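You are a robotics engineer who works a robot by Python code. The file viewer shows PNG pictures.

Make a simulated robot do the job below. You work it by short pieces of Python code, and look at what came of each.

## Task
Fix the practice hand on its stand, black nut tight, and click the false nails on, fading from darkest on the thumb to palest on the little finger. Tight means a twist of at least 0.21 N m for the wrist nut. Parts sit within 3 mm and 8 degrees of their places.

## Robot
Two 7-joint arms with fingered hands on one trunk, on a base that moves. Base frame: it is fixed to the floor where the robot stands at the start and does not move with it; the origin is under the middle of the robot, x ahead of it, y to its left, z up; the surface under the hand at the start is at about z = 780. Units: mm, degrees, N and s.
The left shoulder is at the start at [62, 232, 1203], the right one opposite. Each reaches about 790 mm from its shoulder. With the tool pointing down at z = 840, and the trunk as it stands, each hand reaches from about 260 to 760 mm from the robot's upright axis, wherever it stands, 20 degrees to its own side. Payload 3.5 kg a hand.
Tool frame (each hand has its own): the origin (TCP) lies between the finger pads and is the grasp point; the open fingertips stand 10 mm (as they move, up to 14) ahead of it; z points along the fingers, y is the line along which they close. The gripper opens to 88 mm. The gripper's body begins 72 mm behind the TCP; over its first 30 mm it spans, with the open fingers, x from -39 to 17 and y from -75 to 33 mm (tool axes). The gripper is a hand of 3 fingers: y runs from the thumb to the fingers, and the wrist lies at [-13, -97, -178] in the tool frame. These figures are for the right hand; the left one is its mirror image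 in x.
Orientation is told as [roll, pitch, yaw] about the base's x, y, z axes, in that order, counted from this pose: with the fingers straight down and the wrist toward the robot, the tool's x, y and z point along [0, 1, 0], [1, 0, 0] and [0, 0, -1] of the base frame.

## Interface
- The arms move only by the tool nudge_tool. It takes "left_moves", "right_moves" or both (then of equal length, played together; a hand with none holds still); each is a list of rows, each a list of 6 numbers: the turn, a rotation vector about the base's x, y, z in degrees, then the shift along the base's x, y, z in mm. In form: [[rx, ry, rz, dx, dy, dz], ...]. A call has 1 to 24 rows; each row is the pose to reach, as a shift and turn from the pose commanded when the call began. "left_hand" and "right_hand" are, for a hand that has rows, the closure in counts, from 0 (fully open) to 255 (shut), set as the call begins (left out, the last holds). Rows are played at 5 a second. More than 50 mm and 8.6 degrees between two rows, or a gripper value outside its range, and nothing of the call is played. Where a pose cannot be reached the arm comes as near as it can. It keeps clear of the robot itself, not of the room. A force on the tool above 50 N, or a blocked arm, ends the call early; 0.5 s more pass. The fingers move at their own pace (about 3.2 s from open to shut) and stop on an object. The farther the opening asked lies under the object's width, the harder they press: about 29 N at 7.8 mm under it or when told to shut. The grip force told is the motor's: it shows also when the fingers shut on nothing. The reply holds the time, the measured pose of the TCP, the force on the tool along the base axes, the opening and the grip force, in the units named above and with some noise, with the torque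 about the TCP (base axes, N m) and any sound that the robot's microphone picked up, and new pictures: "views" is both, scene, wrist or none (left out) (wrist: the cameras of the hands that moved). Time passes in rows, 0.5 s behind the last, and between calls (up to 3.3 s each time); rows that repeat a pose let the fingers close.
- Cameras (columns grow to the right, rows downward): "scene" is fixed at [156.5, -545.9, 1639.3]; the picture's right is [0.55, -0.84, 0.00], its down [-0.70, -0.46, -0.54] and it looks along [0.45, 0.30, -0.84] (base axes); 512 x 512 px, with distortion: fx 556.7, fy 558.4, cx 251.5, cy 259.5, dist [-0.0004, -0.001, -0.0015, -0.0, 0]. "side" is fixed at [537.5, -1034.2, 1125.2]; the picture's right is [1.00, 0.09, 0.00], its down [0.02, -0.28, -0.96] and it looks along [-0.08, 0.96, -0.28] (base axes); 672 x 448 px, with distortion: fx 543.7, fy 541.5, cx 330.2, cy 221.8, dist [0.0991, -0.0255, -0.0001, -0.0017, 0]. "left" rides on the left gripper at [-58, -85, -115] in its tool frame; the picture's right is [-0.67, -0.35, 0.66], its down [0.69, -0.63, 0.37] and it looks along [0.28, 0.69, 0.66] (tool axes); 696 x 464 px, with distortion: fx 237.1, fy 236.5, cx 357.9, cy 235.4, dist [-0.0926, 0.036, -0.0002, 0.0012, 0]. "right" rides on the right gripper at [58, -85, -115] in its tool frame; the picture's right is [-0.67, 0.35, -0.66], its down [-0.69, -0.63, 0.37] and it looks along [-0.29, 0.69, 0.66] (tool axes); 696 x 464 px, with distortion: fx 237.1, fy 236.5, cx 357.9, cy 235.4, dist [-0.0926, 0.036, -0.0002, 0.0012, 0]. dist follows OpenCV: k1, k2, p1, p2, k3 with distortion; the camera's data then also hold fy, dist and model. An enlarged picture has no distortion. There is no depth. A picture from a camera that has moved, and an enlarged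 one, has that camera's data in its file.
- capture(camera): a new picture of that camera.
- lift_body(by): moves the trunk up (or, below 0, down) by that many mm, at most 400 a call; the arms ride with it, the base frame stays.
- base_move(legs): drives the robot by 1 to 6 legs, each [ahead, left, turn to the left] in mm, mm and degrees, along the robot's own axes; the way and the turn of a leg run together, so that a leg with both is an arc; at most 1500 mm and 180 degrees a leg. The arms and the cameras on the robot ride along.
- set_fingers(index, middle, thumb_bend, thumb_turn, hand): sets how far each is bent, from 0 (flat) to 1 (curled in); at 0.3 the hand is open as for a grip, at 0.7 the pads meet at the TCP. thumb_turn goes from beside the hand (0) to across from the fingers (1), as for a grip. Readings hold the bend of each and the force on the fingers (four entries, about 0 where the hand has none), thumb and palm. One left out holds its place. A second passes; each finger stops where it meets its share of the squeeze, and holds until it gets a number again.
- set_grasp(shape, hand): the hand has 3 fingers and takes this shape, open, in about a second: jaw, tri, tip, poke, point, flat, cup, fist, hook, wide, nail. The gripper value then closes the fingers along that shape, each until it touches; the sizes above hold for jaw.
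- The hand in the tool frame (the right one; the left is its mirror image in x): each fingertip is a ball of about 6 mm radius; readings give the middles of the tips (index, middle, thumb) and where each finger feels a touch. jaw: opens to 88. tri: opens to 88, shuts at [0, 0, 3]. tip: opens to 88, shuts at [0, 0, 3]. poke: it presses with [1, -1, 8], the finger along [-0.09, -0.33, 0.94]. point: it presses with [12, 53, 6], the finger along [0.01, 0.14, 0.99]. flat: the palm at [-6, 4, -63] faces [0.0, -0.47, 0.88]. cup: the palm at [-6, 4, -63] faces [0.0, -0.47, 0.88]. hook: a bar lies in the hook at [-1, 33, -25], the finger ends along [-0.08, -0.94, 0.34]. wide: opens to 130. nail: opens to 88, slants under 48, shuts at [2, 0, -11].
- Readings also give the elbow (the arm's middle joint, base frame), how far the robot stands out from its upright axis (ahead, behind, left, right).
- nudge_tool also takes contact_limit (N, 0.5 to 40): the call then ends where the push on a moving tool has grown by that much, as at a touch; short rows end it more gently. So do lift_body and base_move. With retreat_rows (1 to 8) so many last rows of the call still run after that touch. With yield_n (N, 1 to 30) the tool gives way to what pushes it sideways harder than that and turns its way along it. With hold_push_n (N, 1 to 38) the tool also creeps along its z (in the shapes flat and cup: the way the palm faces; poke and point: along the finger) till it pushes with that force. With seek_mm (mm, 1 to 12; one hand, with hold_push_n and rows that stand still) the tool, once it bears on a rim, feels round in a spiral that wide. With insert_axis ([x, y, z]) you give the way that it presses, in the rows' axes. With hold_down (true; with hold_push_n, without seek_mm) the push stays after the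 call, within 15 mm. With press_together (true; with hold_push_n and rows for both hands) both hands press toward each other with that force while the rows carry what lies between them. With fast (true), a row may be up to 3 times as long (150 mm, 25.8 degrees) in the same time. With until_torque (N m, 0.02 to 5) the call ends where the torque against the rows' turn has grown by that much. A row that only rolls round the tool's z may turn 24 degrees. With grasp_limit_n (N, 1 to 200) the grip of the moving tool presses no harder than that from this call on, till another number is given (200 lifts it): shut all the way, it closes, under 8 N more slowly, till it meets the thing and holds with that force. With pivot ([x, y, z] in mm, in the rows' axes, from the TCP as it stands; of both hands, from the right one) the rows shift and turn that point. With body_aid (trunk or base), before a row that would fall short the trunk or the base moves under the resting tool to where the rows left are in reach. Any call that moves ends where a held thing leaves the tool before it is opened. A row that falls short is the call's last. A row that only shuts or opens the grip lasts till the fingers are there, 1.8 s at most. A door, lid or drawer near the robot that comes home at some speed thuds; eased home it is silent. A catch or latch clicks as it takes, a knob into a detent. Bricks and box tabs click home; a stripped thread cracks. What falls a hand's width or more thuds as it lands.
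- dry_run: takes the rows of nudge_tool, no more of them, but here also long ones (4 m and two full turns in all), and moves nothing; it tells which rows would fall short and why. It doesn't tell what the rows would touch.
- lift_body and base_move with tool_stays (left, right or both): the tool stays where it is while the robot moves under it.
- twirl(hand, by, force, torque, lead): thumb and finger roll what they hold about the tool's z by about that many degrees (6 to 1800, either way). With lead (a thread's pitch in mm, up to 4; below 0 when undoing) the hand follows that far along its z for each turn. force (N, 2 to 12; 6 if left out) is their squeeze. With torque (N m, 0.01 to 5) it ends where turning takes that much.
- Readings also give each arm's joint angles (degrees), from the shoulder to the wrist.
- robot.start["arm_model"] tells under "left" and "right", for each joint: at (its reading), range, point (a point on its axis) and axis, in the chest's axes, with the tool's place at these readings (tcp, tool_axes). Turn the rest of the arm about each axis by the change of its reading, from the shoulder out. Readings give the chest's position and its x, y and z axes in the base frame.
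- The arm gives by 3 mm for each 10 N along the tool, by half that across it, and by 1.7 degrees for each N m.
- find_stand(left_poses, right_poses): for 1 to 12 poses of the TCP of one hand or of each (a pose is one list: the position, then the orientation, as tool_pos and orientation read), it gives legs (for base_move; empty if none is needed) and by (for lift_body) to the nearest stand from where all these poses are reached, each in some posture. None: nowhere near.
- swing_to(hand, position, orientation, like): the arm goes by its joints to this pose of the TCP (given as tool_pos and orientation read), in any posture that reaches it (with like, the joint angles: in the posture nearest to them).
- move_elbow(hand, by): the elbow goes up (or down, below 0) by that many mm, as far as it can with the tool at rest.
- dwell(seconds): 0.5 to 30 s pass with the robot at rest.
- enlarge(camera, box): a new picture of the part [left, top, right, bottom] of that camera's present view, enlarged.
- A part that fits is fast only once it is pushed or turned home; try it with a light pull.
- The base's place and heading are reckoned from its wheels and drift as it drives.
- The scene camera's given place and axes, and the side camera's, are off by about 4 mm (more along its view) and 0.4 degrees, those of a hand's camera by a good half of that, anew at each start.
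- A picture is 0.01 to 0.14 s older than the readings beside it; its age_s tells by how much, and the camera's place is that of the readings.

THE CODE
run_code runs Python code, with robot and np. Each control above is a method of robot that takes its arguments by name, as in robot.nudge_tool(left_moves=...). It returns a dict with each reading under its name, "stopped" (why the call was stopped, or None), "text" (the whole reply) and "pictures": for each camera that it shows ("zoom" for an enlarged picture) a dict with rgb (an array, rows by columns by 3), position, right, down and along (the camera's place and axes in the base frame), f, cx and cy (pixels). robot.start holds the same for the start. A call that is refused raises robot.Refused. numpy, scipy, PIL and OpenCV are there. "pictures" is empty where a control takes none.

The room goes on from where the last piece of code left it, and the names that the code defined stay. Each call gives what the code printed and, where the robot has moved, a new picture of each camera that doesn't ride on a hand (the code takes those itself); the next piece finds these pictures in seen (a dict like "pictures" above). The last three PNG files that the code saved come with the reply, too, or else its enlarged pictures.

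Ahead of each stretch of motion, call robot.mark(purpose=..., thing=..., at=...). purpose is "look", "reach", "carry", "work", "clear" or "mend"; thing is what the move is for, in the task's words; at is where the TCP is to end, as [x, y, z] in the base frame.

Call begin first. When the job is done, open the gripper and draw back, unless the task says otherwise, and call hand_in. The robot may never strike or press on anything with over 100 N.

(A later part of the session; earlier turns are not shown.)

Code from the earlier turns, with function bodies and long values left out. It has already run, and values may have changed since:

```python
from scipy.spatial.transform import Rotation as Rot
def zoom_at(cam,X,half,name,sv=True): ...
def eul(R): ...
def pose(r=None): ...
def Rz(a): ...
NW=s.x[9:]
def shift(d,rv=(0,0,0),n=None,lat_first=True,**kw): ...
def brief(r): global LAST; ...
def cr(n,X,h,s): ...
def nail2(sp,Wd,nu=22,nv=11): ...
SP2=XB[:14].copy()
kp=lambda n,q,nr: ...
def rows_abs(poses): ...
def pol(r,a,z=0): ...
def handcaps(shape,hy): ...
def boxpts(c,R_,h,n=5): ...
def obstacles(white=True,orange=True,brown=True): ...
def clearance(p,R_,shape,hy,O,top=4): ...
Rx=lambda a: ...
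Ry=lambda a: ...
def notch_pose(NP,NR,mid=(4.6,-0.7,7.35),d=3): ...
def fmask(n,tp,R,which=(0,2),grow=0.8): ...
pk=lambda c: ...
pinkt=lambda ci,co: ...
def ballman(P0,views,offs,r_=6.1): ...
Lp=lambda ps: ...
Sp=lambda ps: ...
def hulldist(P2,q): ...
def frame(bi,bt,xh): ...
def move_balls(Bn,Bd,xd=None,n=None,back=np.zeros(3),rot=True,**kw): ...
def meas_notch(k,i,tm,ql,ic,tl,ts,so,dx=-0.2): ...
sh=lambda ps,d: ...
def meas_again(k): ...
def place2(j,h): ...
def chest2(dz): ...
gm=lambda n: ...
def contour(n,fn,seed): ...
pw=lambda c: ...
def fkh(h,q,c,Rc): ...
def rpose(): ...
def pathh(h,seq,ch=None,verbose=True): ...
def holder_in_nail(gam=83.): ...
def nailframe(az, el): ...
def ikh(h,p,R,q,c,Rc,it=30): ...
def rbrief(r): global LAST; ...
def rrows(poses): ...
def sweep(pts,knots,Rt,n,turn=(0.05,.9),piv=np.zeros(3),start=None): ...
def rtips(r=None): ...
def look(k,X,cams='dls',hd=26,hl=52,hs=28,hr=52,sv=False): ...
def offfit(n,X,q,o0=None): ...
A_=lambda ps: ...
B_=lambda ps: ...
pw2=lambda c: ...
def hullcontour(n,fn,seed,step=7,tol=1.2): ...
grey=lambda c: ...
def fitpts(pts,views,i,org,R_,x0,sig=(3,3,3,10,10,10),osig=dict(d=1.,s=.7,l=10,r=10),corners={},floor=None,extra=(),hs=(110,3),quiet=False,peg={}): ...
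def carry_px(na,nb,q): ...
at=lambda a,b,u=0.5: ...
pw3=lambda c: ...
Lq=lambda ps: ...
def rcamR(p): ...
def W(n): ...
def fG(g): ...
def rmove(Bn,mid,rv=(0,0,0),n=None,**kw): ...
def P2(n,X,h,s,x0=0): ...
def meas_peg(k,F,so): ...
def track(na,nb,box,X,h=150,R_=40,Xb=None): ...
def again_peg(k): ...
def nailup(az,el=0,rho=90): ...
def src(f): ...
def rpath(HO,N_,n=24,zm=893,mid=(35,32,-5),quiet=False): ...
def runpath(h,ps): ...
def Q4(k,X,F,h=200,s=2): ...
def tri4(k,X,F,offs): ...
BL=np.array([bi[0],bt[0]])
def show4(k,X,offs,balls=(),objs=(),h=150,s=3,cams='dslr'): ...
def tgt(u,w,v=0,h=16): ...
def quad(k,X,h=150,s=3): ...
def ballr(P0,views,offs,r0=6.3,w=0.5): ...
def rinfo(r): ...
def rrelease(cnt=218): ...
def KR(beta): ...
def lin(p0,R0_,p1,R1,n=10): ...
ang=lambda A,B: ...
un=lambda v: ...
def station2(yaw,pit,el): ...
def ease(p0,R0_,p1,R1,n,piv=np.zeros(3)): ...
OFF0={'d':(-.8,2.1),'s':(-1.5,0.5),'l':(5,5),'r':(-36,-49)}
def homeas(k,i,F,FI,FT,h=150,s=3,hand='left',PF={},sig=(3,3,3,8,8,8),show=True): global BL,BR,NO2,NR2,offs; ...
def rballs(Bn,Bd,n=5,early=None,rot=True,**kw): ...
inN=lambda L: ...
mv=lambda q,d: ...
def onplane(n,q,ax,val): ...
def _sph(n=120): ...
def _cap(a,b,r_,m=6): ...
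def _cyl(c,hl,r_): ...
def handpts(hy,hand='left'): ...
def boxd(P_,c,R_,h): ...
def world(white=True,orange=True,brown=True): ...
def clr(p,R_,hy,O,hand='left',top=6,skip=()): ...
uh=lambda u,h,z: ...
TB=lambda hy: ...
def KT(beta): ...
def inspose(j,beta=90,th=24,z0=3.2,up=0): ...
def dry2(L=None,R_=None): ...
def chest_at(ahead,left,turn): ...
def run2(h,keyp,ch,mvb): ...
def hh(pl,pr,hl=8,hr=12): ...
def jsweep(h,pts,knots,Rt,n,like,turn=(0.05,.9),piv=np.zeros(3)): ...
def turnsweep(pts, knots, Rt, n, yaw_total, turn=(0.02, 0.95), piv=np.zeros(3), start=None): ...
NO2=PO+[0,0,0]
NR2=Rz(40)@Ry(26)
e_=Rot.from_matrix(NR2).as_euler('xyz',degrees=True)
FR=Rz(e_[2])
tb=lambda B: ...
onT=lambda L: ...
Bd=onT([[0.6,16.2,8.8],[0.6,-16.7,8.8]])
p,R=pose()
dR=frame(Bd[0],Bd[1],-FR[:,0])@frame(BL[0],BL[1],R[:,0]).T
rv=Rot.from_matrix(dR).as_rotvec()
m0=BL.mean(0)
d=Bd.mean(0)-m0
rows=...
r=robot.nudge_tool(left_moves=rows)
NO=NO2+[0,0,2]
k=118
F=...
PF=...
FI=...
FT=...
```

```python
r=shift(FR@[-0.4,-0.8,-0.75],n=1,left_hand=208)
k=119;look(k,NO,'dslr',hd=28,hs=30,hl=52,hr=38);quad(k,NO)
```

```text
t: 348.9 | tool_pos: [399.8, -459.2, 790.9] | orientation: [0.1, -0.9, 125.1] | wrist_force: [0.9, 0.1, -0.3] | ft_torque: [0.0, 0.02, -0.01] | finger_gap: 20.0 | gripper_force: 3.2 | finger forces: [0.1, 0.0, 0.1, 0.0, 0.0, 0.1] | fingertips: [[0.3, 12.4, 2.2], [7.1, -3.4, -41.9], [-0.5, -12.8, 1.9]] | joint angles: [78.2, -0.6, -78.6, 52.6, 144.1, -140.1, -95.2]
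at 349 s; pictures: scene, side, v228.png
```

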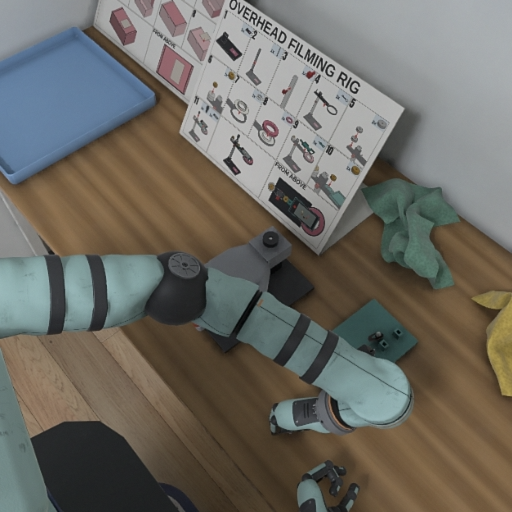

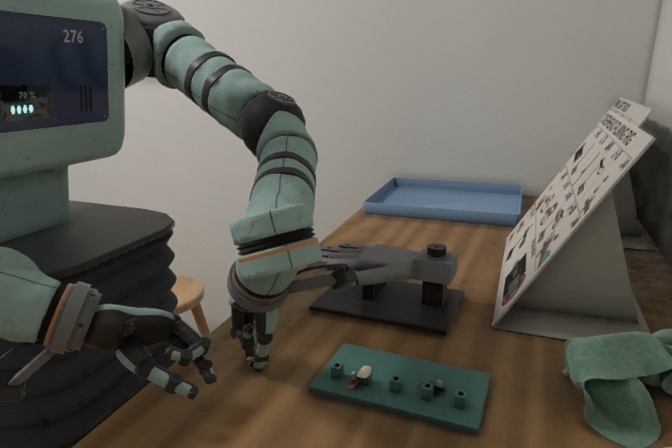

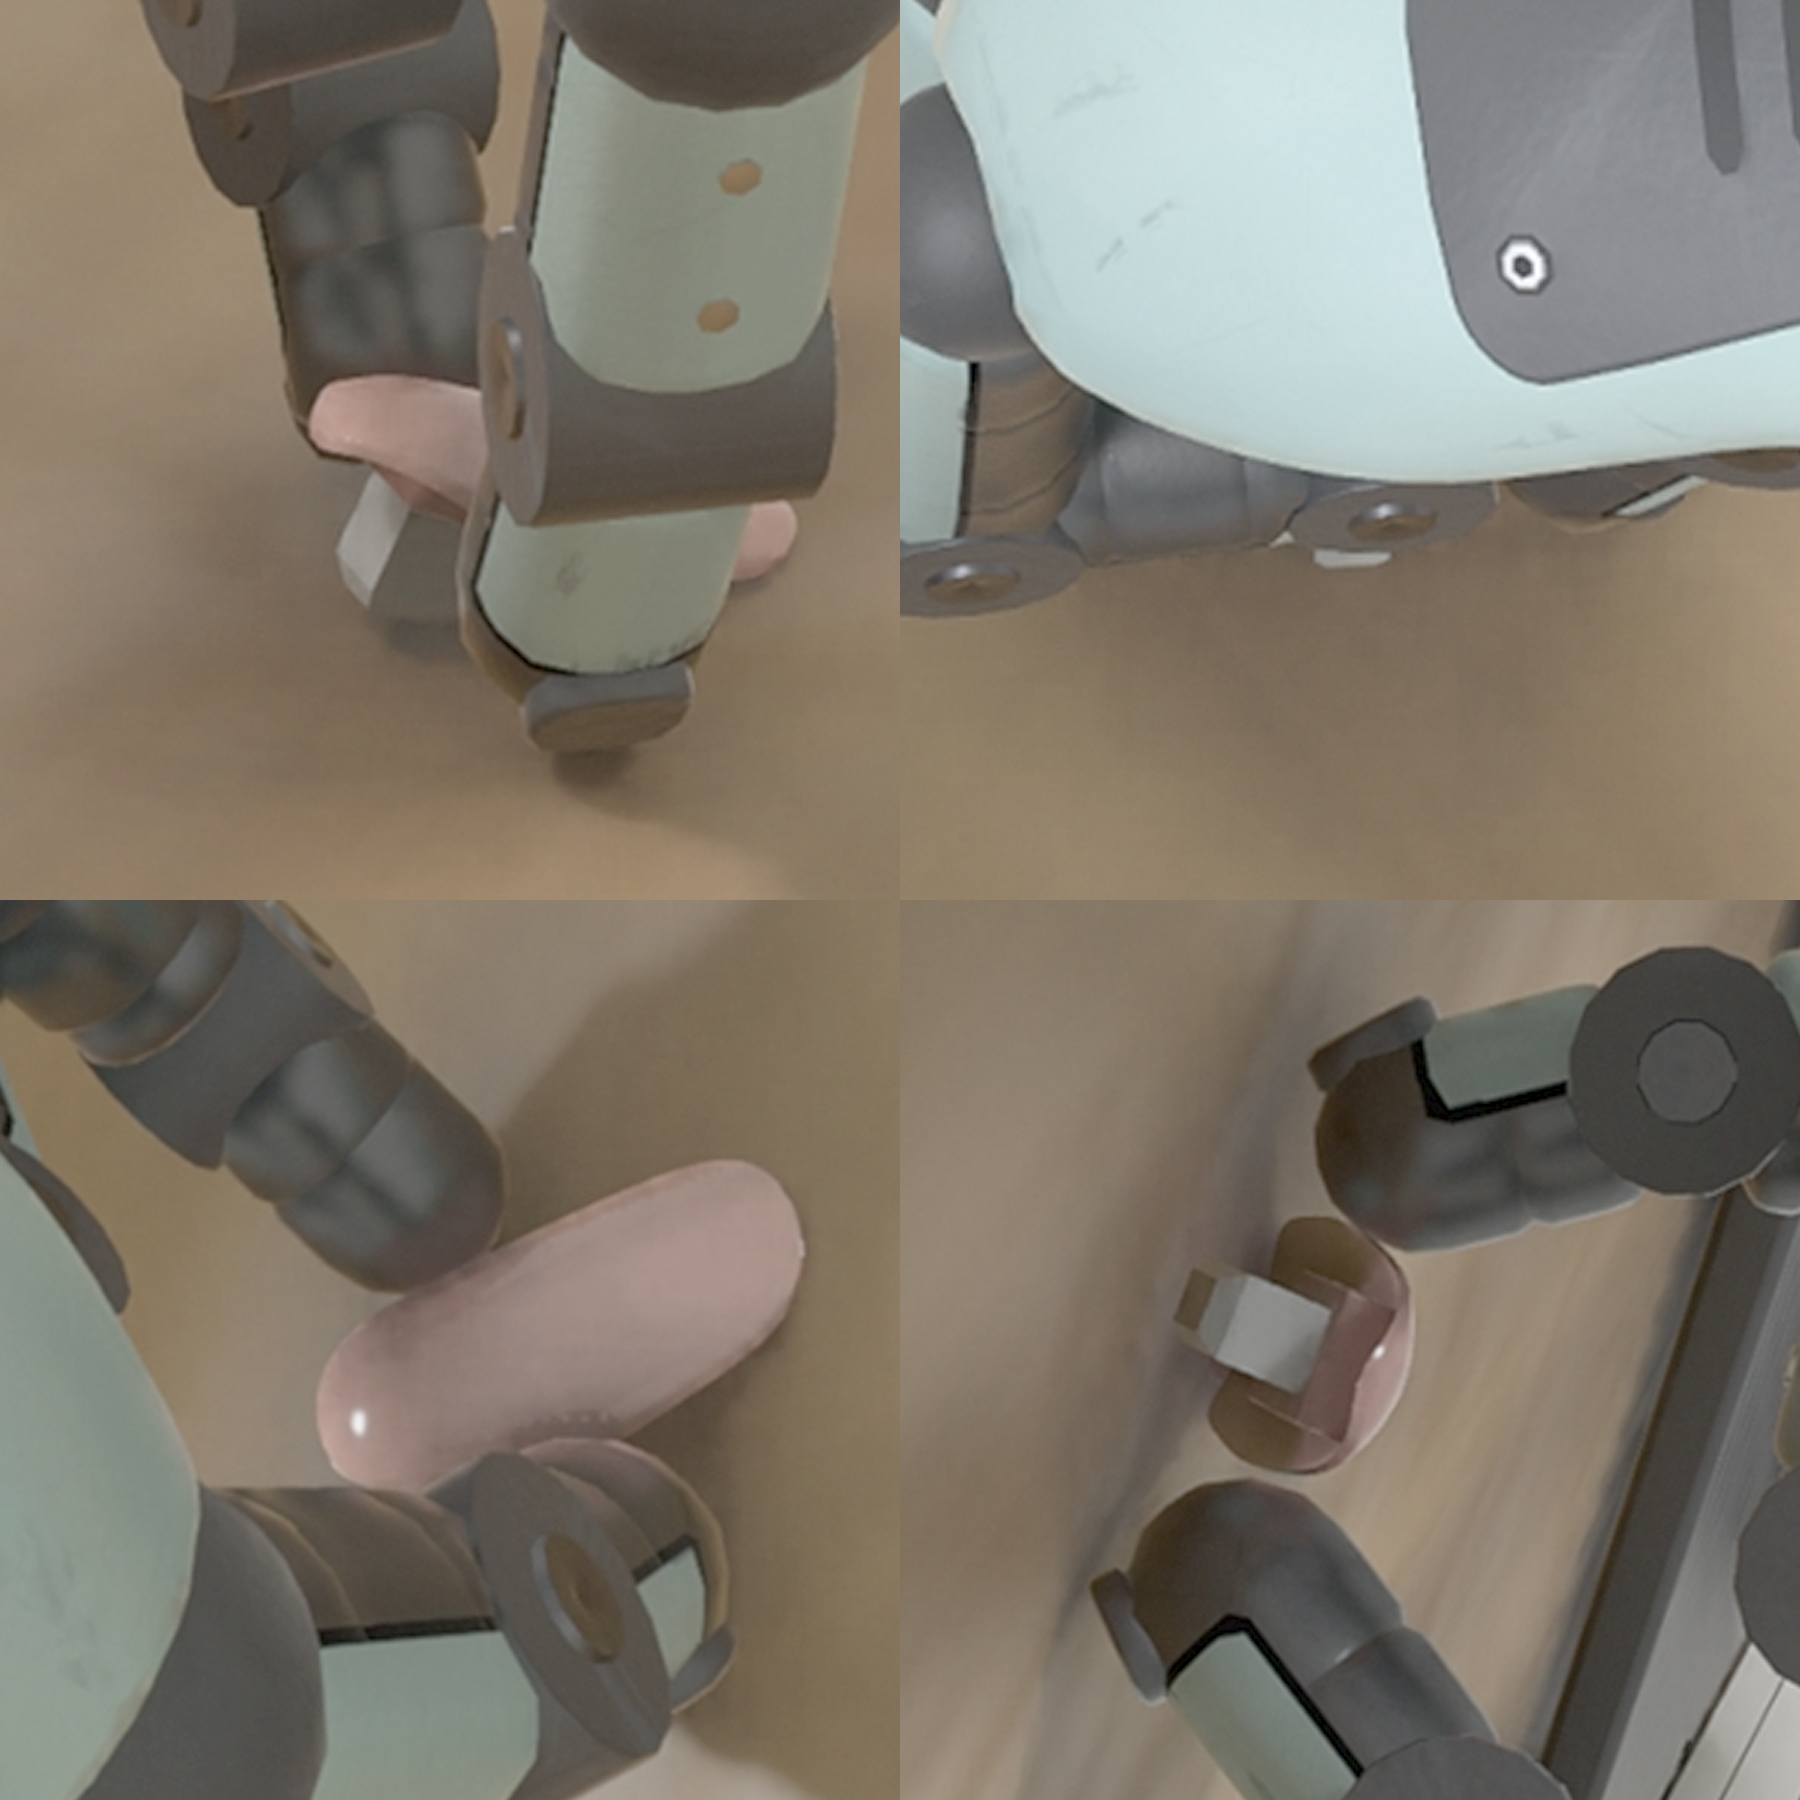

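```python
quad(119,NO)
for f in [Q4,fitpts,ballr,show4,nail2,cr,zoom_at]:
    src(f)
print(SP2,NW,OFF0)
```

```text
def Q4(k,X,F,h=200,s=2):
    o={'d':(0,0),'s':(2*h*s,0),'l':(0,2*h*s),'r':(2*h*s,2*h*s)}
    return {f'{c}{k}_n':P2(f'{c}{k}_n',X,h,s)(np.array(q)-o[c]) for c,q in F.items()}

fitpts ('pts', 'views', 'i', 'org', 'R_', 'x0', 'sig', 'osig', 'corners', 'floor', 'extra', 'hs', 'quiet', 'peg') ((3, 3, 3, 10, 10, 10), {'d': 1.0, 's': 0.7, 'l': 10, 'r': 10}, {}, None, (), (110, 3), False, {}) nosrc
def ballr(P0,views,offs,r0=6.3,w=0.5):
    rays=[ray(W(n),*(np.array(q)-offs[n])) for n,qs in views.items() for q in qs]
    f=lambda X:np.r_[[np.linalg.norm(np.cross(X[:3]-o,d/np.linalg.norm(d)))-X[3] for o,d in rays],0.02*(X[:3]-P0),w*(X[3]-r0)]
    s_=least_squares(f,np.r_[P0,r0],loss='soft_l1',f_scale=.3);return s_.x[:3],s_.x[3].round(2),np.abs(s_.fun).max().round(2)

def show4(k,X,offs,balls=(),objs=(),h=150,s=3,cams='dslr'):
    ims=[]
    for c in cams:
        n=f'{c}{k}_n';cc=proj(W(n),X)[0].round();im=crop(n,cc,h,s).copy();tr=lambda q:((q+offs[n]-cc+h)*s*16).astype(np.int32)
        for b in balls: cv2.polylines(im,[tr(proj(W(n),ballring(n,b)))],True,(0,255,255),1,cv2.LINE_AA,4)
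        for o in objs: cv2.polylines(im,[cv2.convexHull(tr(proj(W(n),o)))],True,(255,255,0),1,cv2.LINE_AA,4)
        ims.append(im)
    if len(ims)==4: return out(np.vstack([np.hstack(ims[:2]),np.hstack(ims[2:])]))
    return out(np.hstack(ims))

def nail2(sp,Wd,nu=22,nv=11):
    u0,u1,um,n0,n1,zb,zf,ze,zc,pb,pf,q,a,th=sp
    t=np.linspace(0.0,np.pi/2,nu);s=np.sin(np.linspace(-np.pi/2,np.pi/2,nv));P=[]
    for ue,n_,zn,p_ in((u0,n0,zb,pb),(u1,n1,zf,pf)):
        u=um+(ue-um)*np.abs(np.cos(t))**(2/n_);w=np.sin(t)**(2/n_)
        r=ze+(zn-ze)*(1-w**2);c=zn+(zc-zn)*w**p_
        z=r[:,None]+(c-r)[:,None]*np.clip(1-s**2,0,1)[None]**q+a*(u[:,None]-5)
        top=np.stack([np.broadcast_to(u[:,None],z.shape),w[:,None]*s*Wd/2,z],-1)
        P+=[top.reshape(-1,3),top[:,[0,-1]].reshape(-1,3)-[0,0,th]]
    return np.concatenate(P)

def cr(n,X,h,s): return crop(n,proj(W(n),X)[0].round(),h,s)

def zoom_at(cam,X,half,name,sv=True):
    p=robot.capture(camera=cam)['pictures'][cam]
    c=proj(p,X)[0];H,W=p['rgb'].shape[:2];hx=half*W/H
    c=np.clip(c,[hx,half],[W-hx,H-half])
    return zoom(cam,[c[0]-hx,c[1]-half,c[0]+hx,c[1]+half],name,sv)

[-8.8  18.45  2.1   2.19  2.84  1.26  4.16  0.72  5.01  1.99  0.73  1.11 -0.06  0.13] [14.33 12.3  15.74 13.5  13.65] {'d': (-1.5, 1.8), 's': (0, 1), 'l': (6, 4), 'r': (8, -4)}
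at 349 s; pictures: v229.png
```

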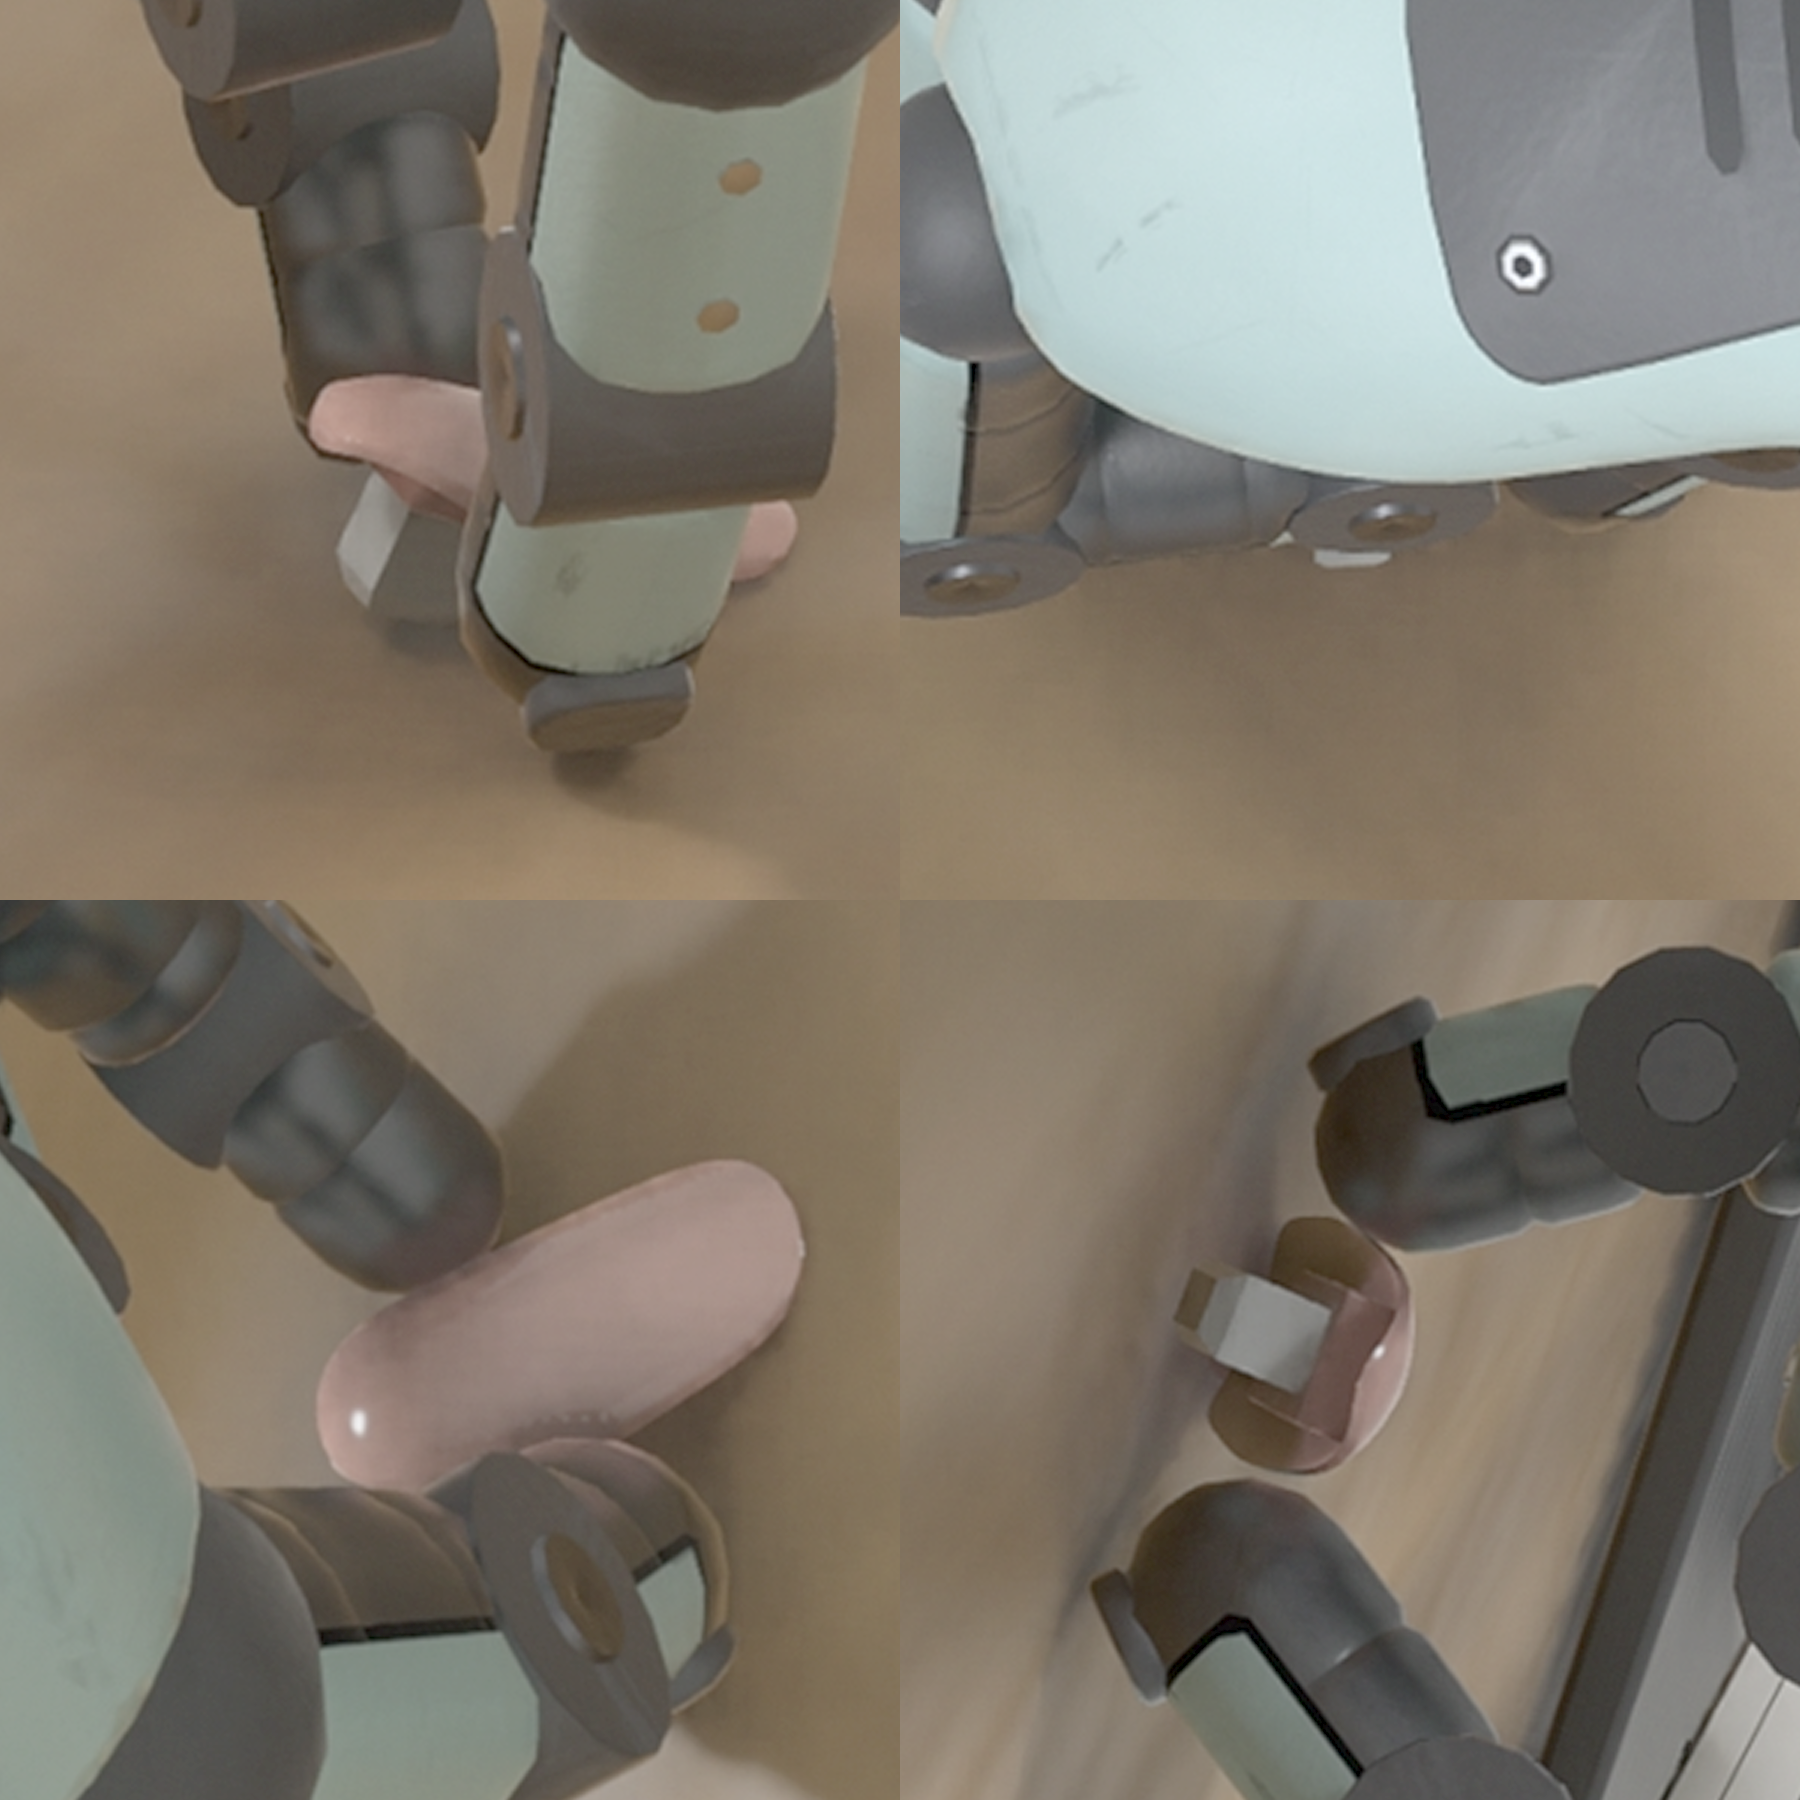

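```python
F={'l':[(320,1410),(335,1365),(365,1325),(400,1300),(500,1250),(600,1200),(680,1165),(730,1160),(780,1190),(803,1245),(790,1300),(750,1355),(700,1395),(630,1440),(350,1480),(328,1455)],
'r':[(1290,1222),(1315,1216),(1340,1222),(1380,1250),(1405,1290),(1414,1335),(1405,1385),(1380,1425),(1345,1458),(1305,1472),(1260,1467),(1225,1448),(1209,1415)],
'd':[(310,425),(325,390),(360,377),(420,378),(470,388),(320,450),(790,510),(797,530),(785,562),(750,578)]}
PF={'d':[(337,545),(345,580),(370,605),(420,622),(360,490)],'r':[(1172,1318),(1193,1268),(1215,1263),(1190,1335),(1222,1355)]}
FI={'r':[(1315,1135),(1322,1180),(1345,1218),(1400,1250),(1325,1095)],'l':[(503,1185),(495,1230),(465,1265),(420,1290),(380,1288),(495,1145)]}
FT={'r':[(1135,1550),(1160,1510),(1200,1487),(1250,1480),(1300,1495),(1335,1525)],'l':[(530,1448),(580,1438),(630,1445),(680,1478)]}
NO2b,NR2b=NO2.copy(),NR2.copy()
homeas(119,3,F,FI,FT,PF=PF,sig=(1,1,.5,2,2,4))
print(NO2,eul(NR2) if 0 else Rot.from_matrix(NR2).as_euler('xyz',degrees=True),BL)
```

```text
nail [-0.2  -0.42  0.07  1.91 -0.29  1.78] peg tip [-0.17 -0.22 -5.92] cost 31.1 {'l119_n': [3.9, 6.5], 'r119_n': [-4.0, 0.7], 'd119_n': [-1.1, 1.5]}
(np.float64(5.7), np.float64(0.3)) (np.float64(6.38), np.float64(0.13)) 
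balls in nail [[  0.97  12.24   1.97]
 [  0.19 -13.21   2.75]] 
read [[  0.87  11.22   1.37]
 [  1.08 -13.96   2.72]]
balls in tool [[  0.34  13.4    4.18]
 [  0.67 -12.07   3.93]]
nail in left tool [2.11 1.21 5.86] [ 1.78 27.71  0.42]
nail in right tool [ 44.27 108.74   4.75] [ -66.32  -64.58 -136.1 ]
[ 396.19 -459.08  784.25] [ 3.05 27.83 36.39] [[ 390.67 -448.1   786.12]
 [ 405.01 -469.16  785.97]]
at 349 s; pictures: v230.png
```

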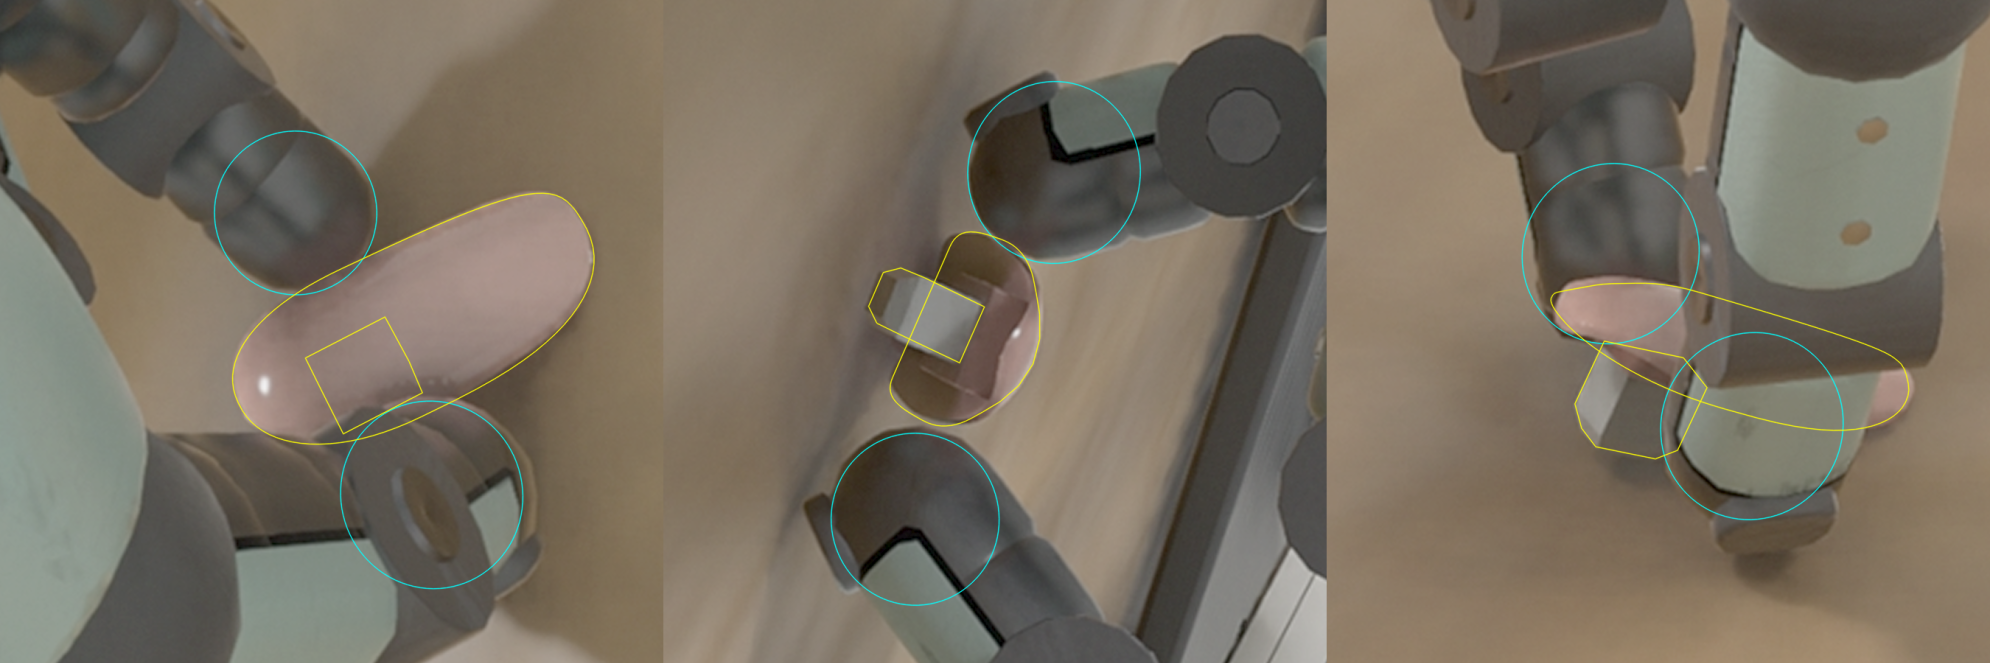

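```python
p,R=pose()
robot.mark(purpose='reach',thing='pink false nail',at=p.round(1).tolist())
r=robot.nudge_tool(left_moves=[[0]*6],left_hand=255,grasp_limit_n=1.6);brief(r)
look(120,NO,'dslr');quad(120,NO)
```

```text
t: 350.2 | tool_pos: [399.8, -459.2, 790.9] | orientation: [0.1, -0.9, 125.1] | wrist_force: [0.1, 0.6, 0.0] | mean force: [0.42, 0.12, 0.36] | ft_torque: [-0.01, 0.04, 0.0] | finger_gap: 10.6 | gripper_force: 1.2 | finger forces: [1.9, 0.0, 0.0, 0.1, 1.9, 0.0] | fingertips: [[-0.3, 10.4, 3.1], [7.1, -3.4, -41.9], [0.4, -10.0, 2.0]] | touch: [[-0.3, 7.1, 3.8], -, [0.3, -6.7, 2.9]] | joint angles: [78.2, -0.5, -78.6, 52.6, 144.1, -140.1, -95.2]
at 350 s; pictures: scene, side, v231.png
```

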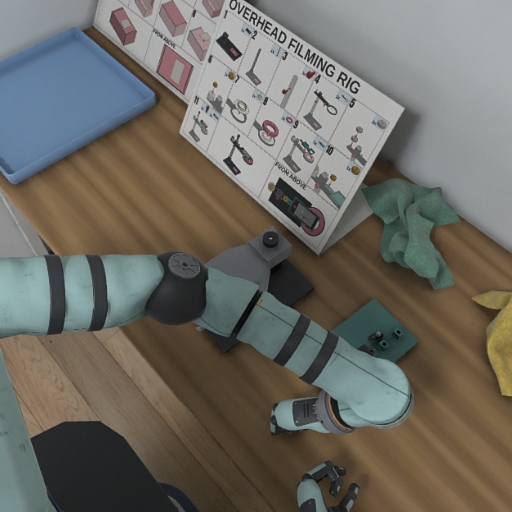

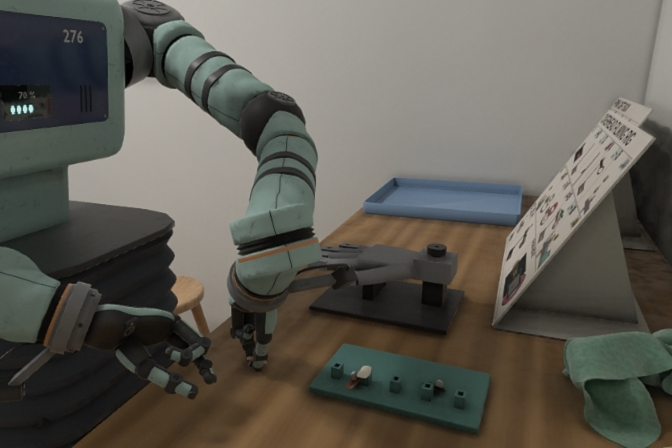

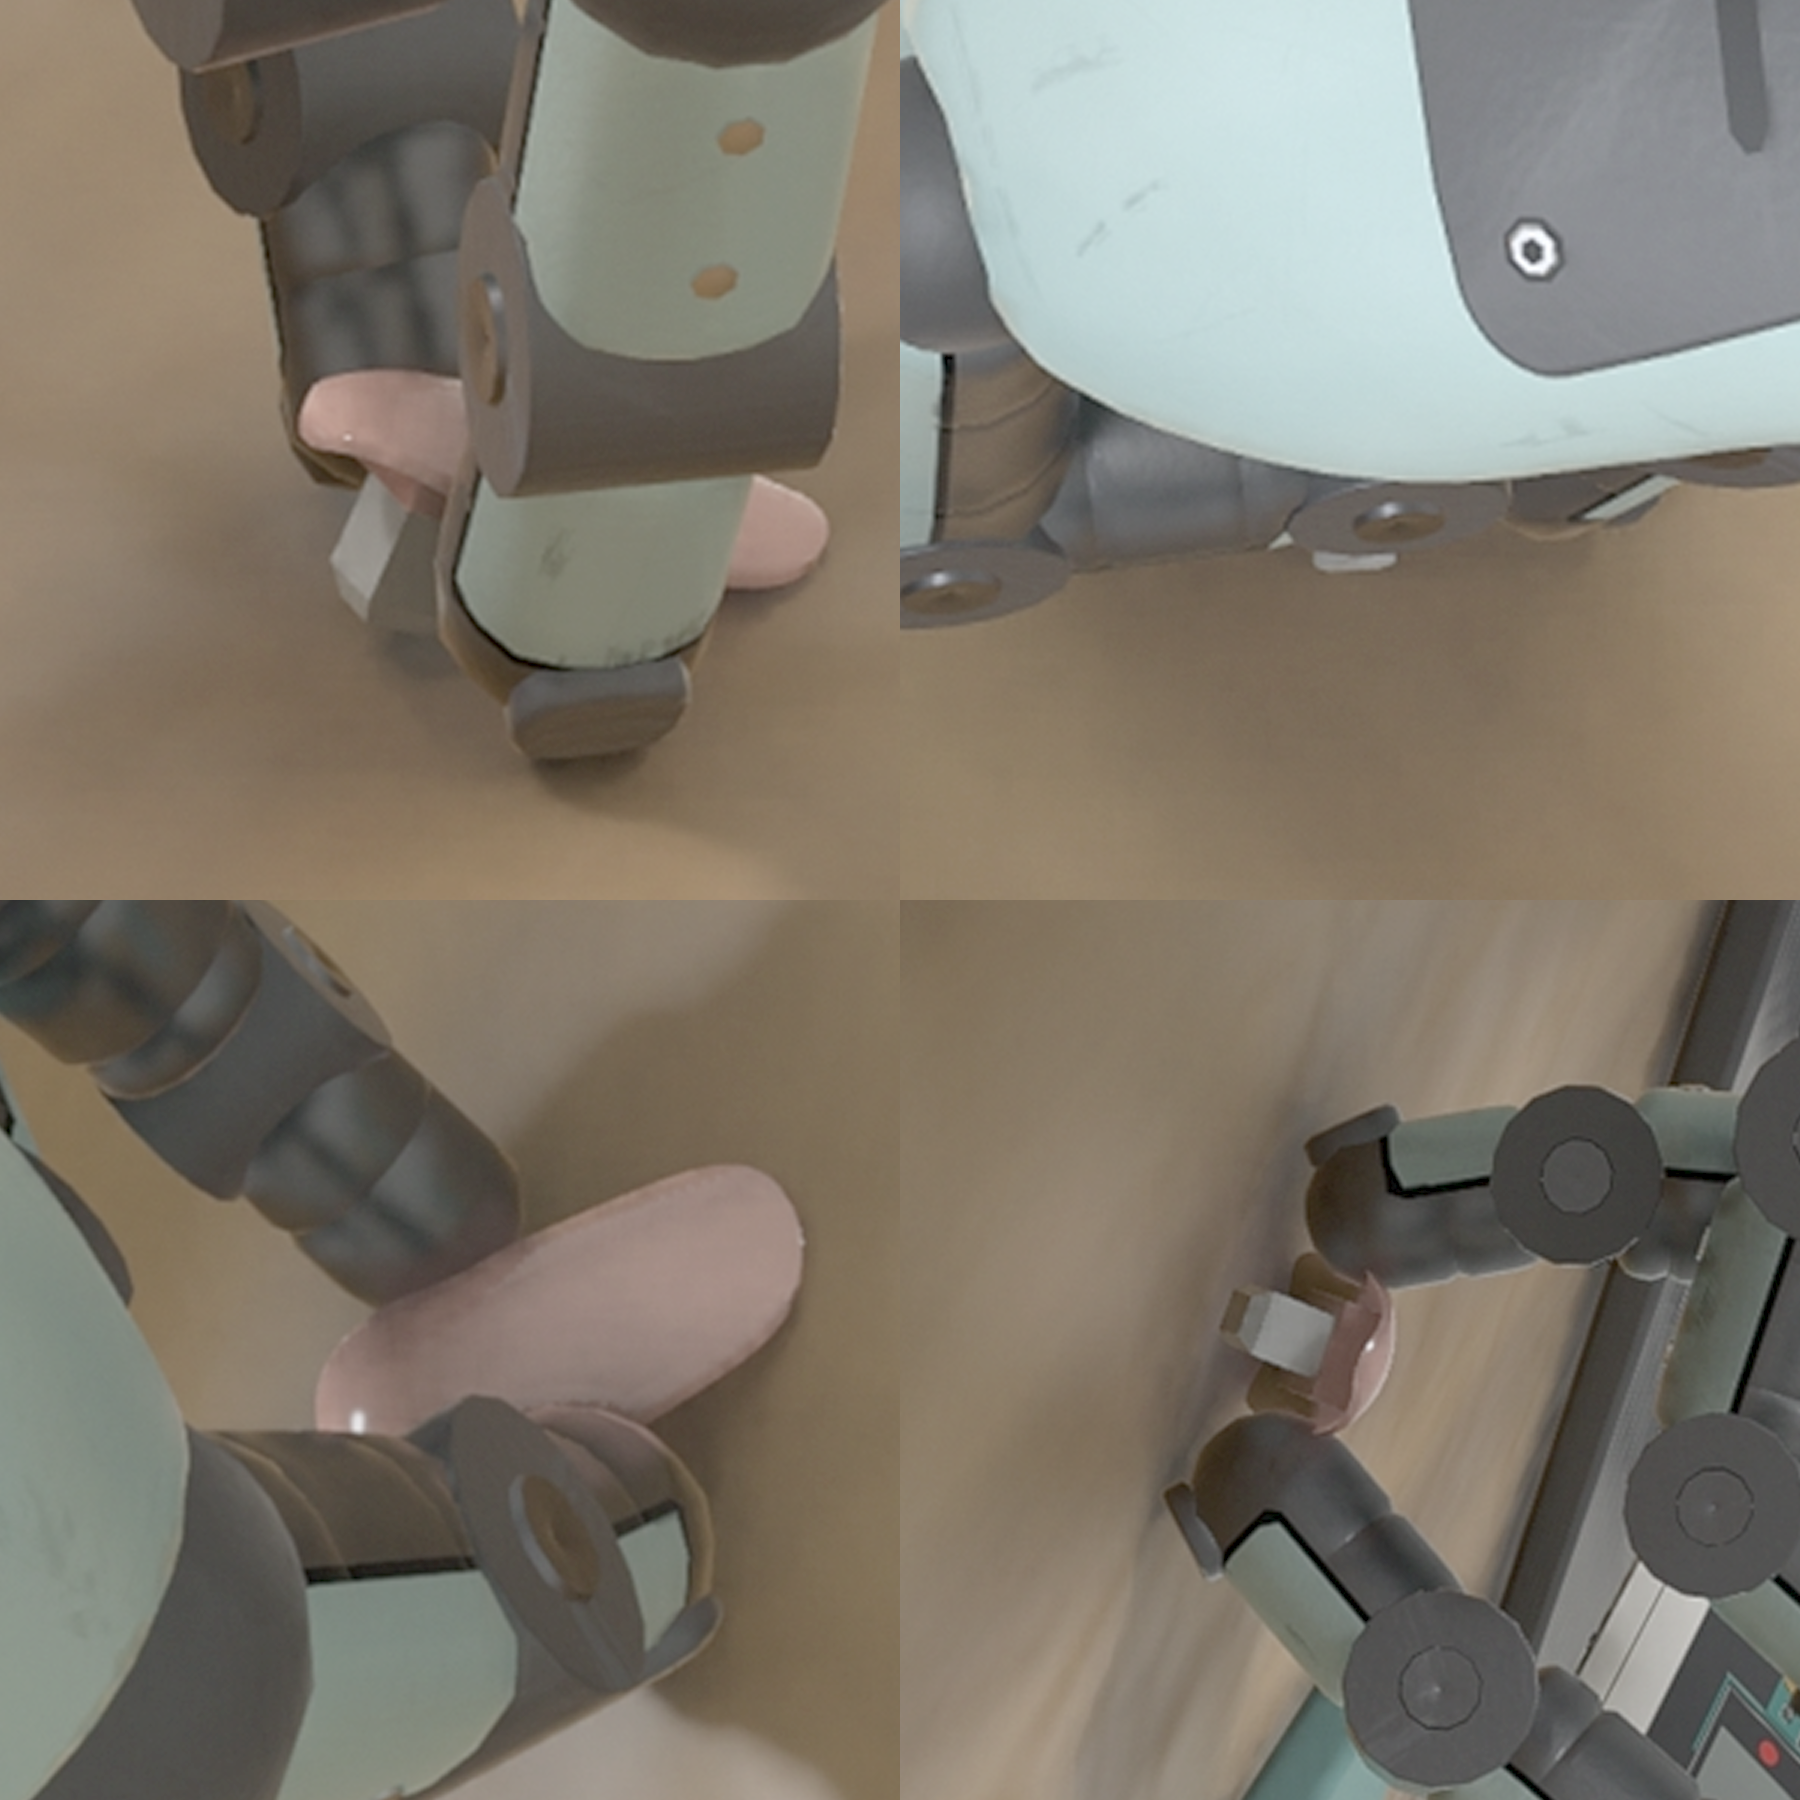

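```python
p,R=pose()
robot.mark(purpose='carry',thing='pink false nail',at=(p+[0,0,12]).round(1).tolist())
r=robot.nudge_tool(left_moves=[[0,0,0,0,0,z] for z in(2,5.5,9.5,12)]);brief(r)
NO=NO+[0,0,12];NO2=NO2+[0,0,12]
look(121,NO,'dslr',hd=28,hr=38);quad(121,NO)
```

```text
t: 351.3 | tool_pos: [399.0, -458.6, 802.9] | orientation: [0.1, -0.9, 125.0] | wrist_force: [-0.7, 0.3, 0.0] | ft_torque: [0.03, -0.03, -0.01] | finger_gap: 9.7 | gripper_force: 1.6 | finger forces: [1.8, 0.0, 0.0, 0.1, 1.8, 0.0] | fingertips: [[-0.3, 10.4, 3.1], [7.1, -3.4, -41.9], [-0.4, -10.8, 2.8]] | touch: [[-0.1, 7.4, 3.6], -, [0.0, -5.5, 4.0]] | joint angles: [79.7, 0.9, -79.1, 55.2, 146.8, -140.5, -93.4]
at 351 s; pictures: scene, side, v232.png
```

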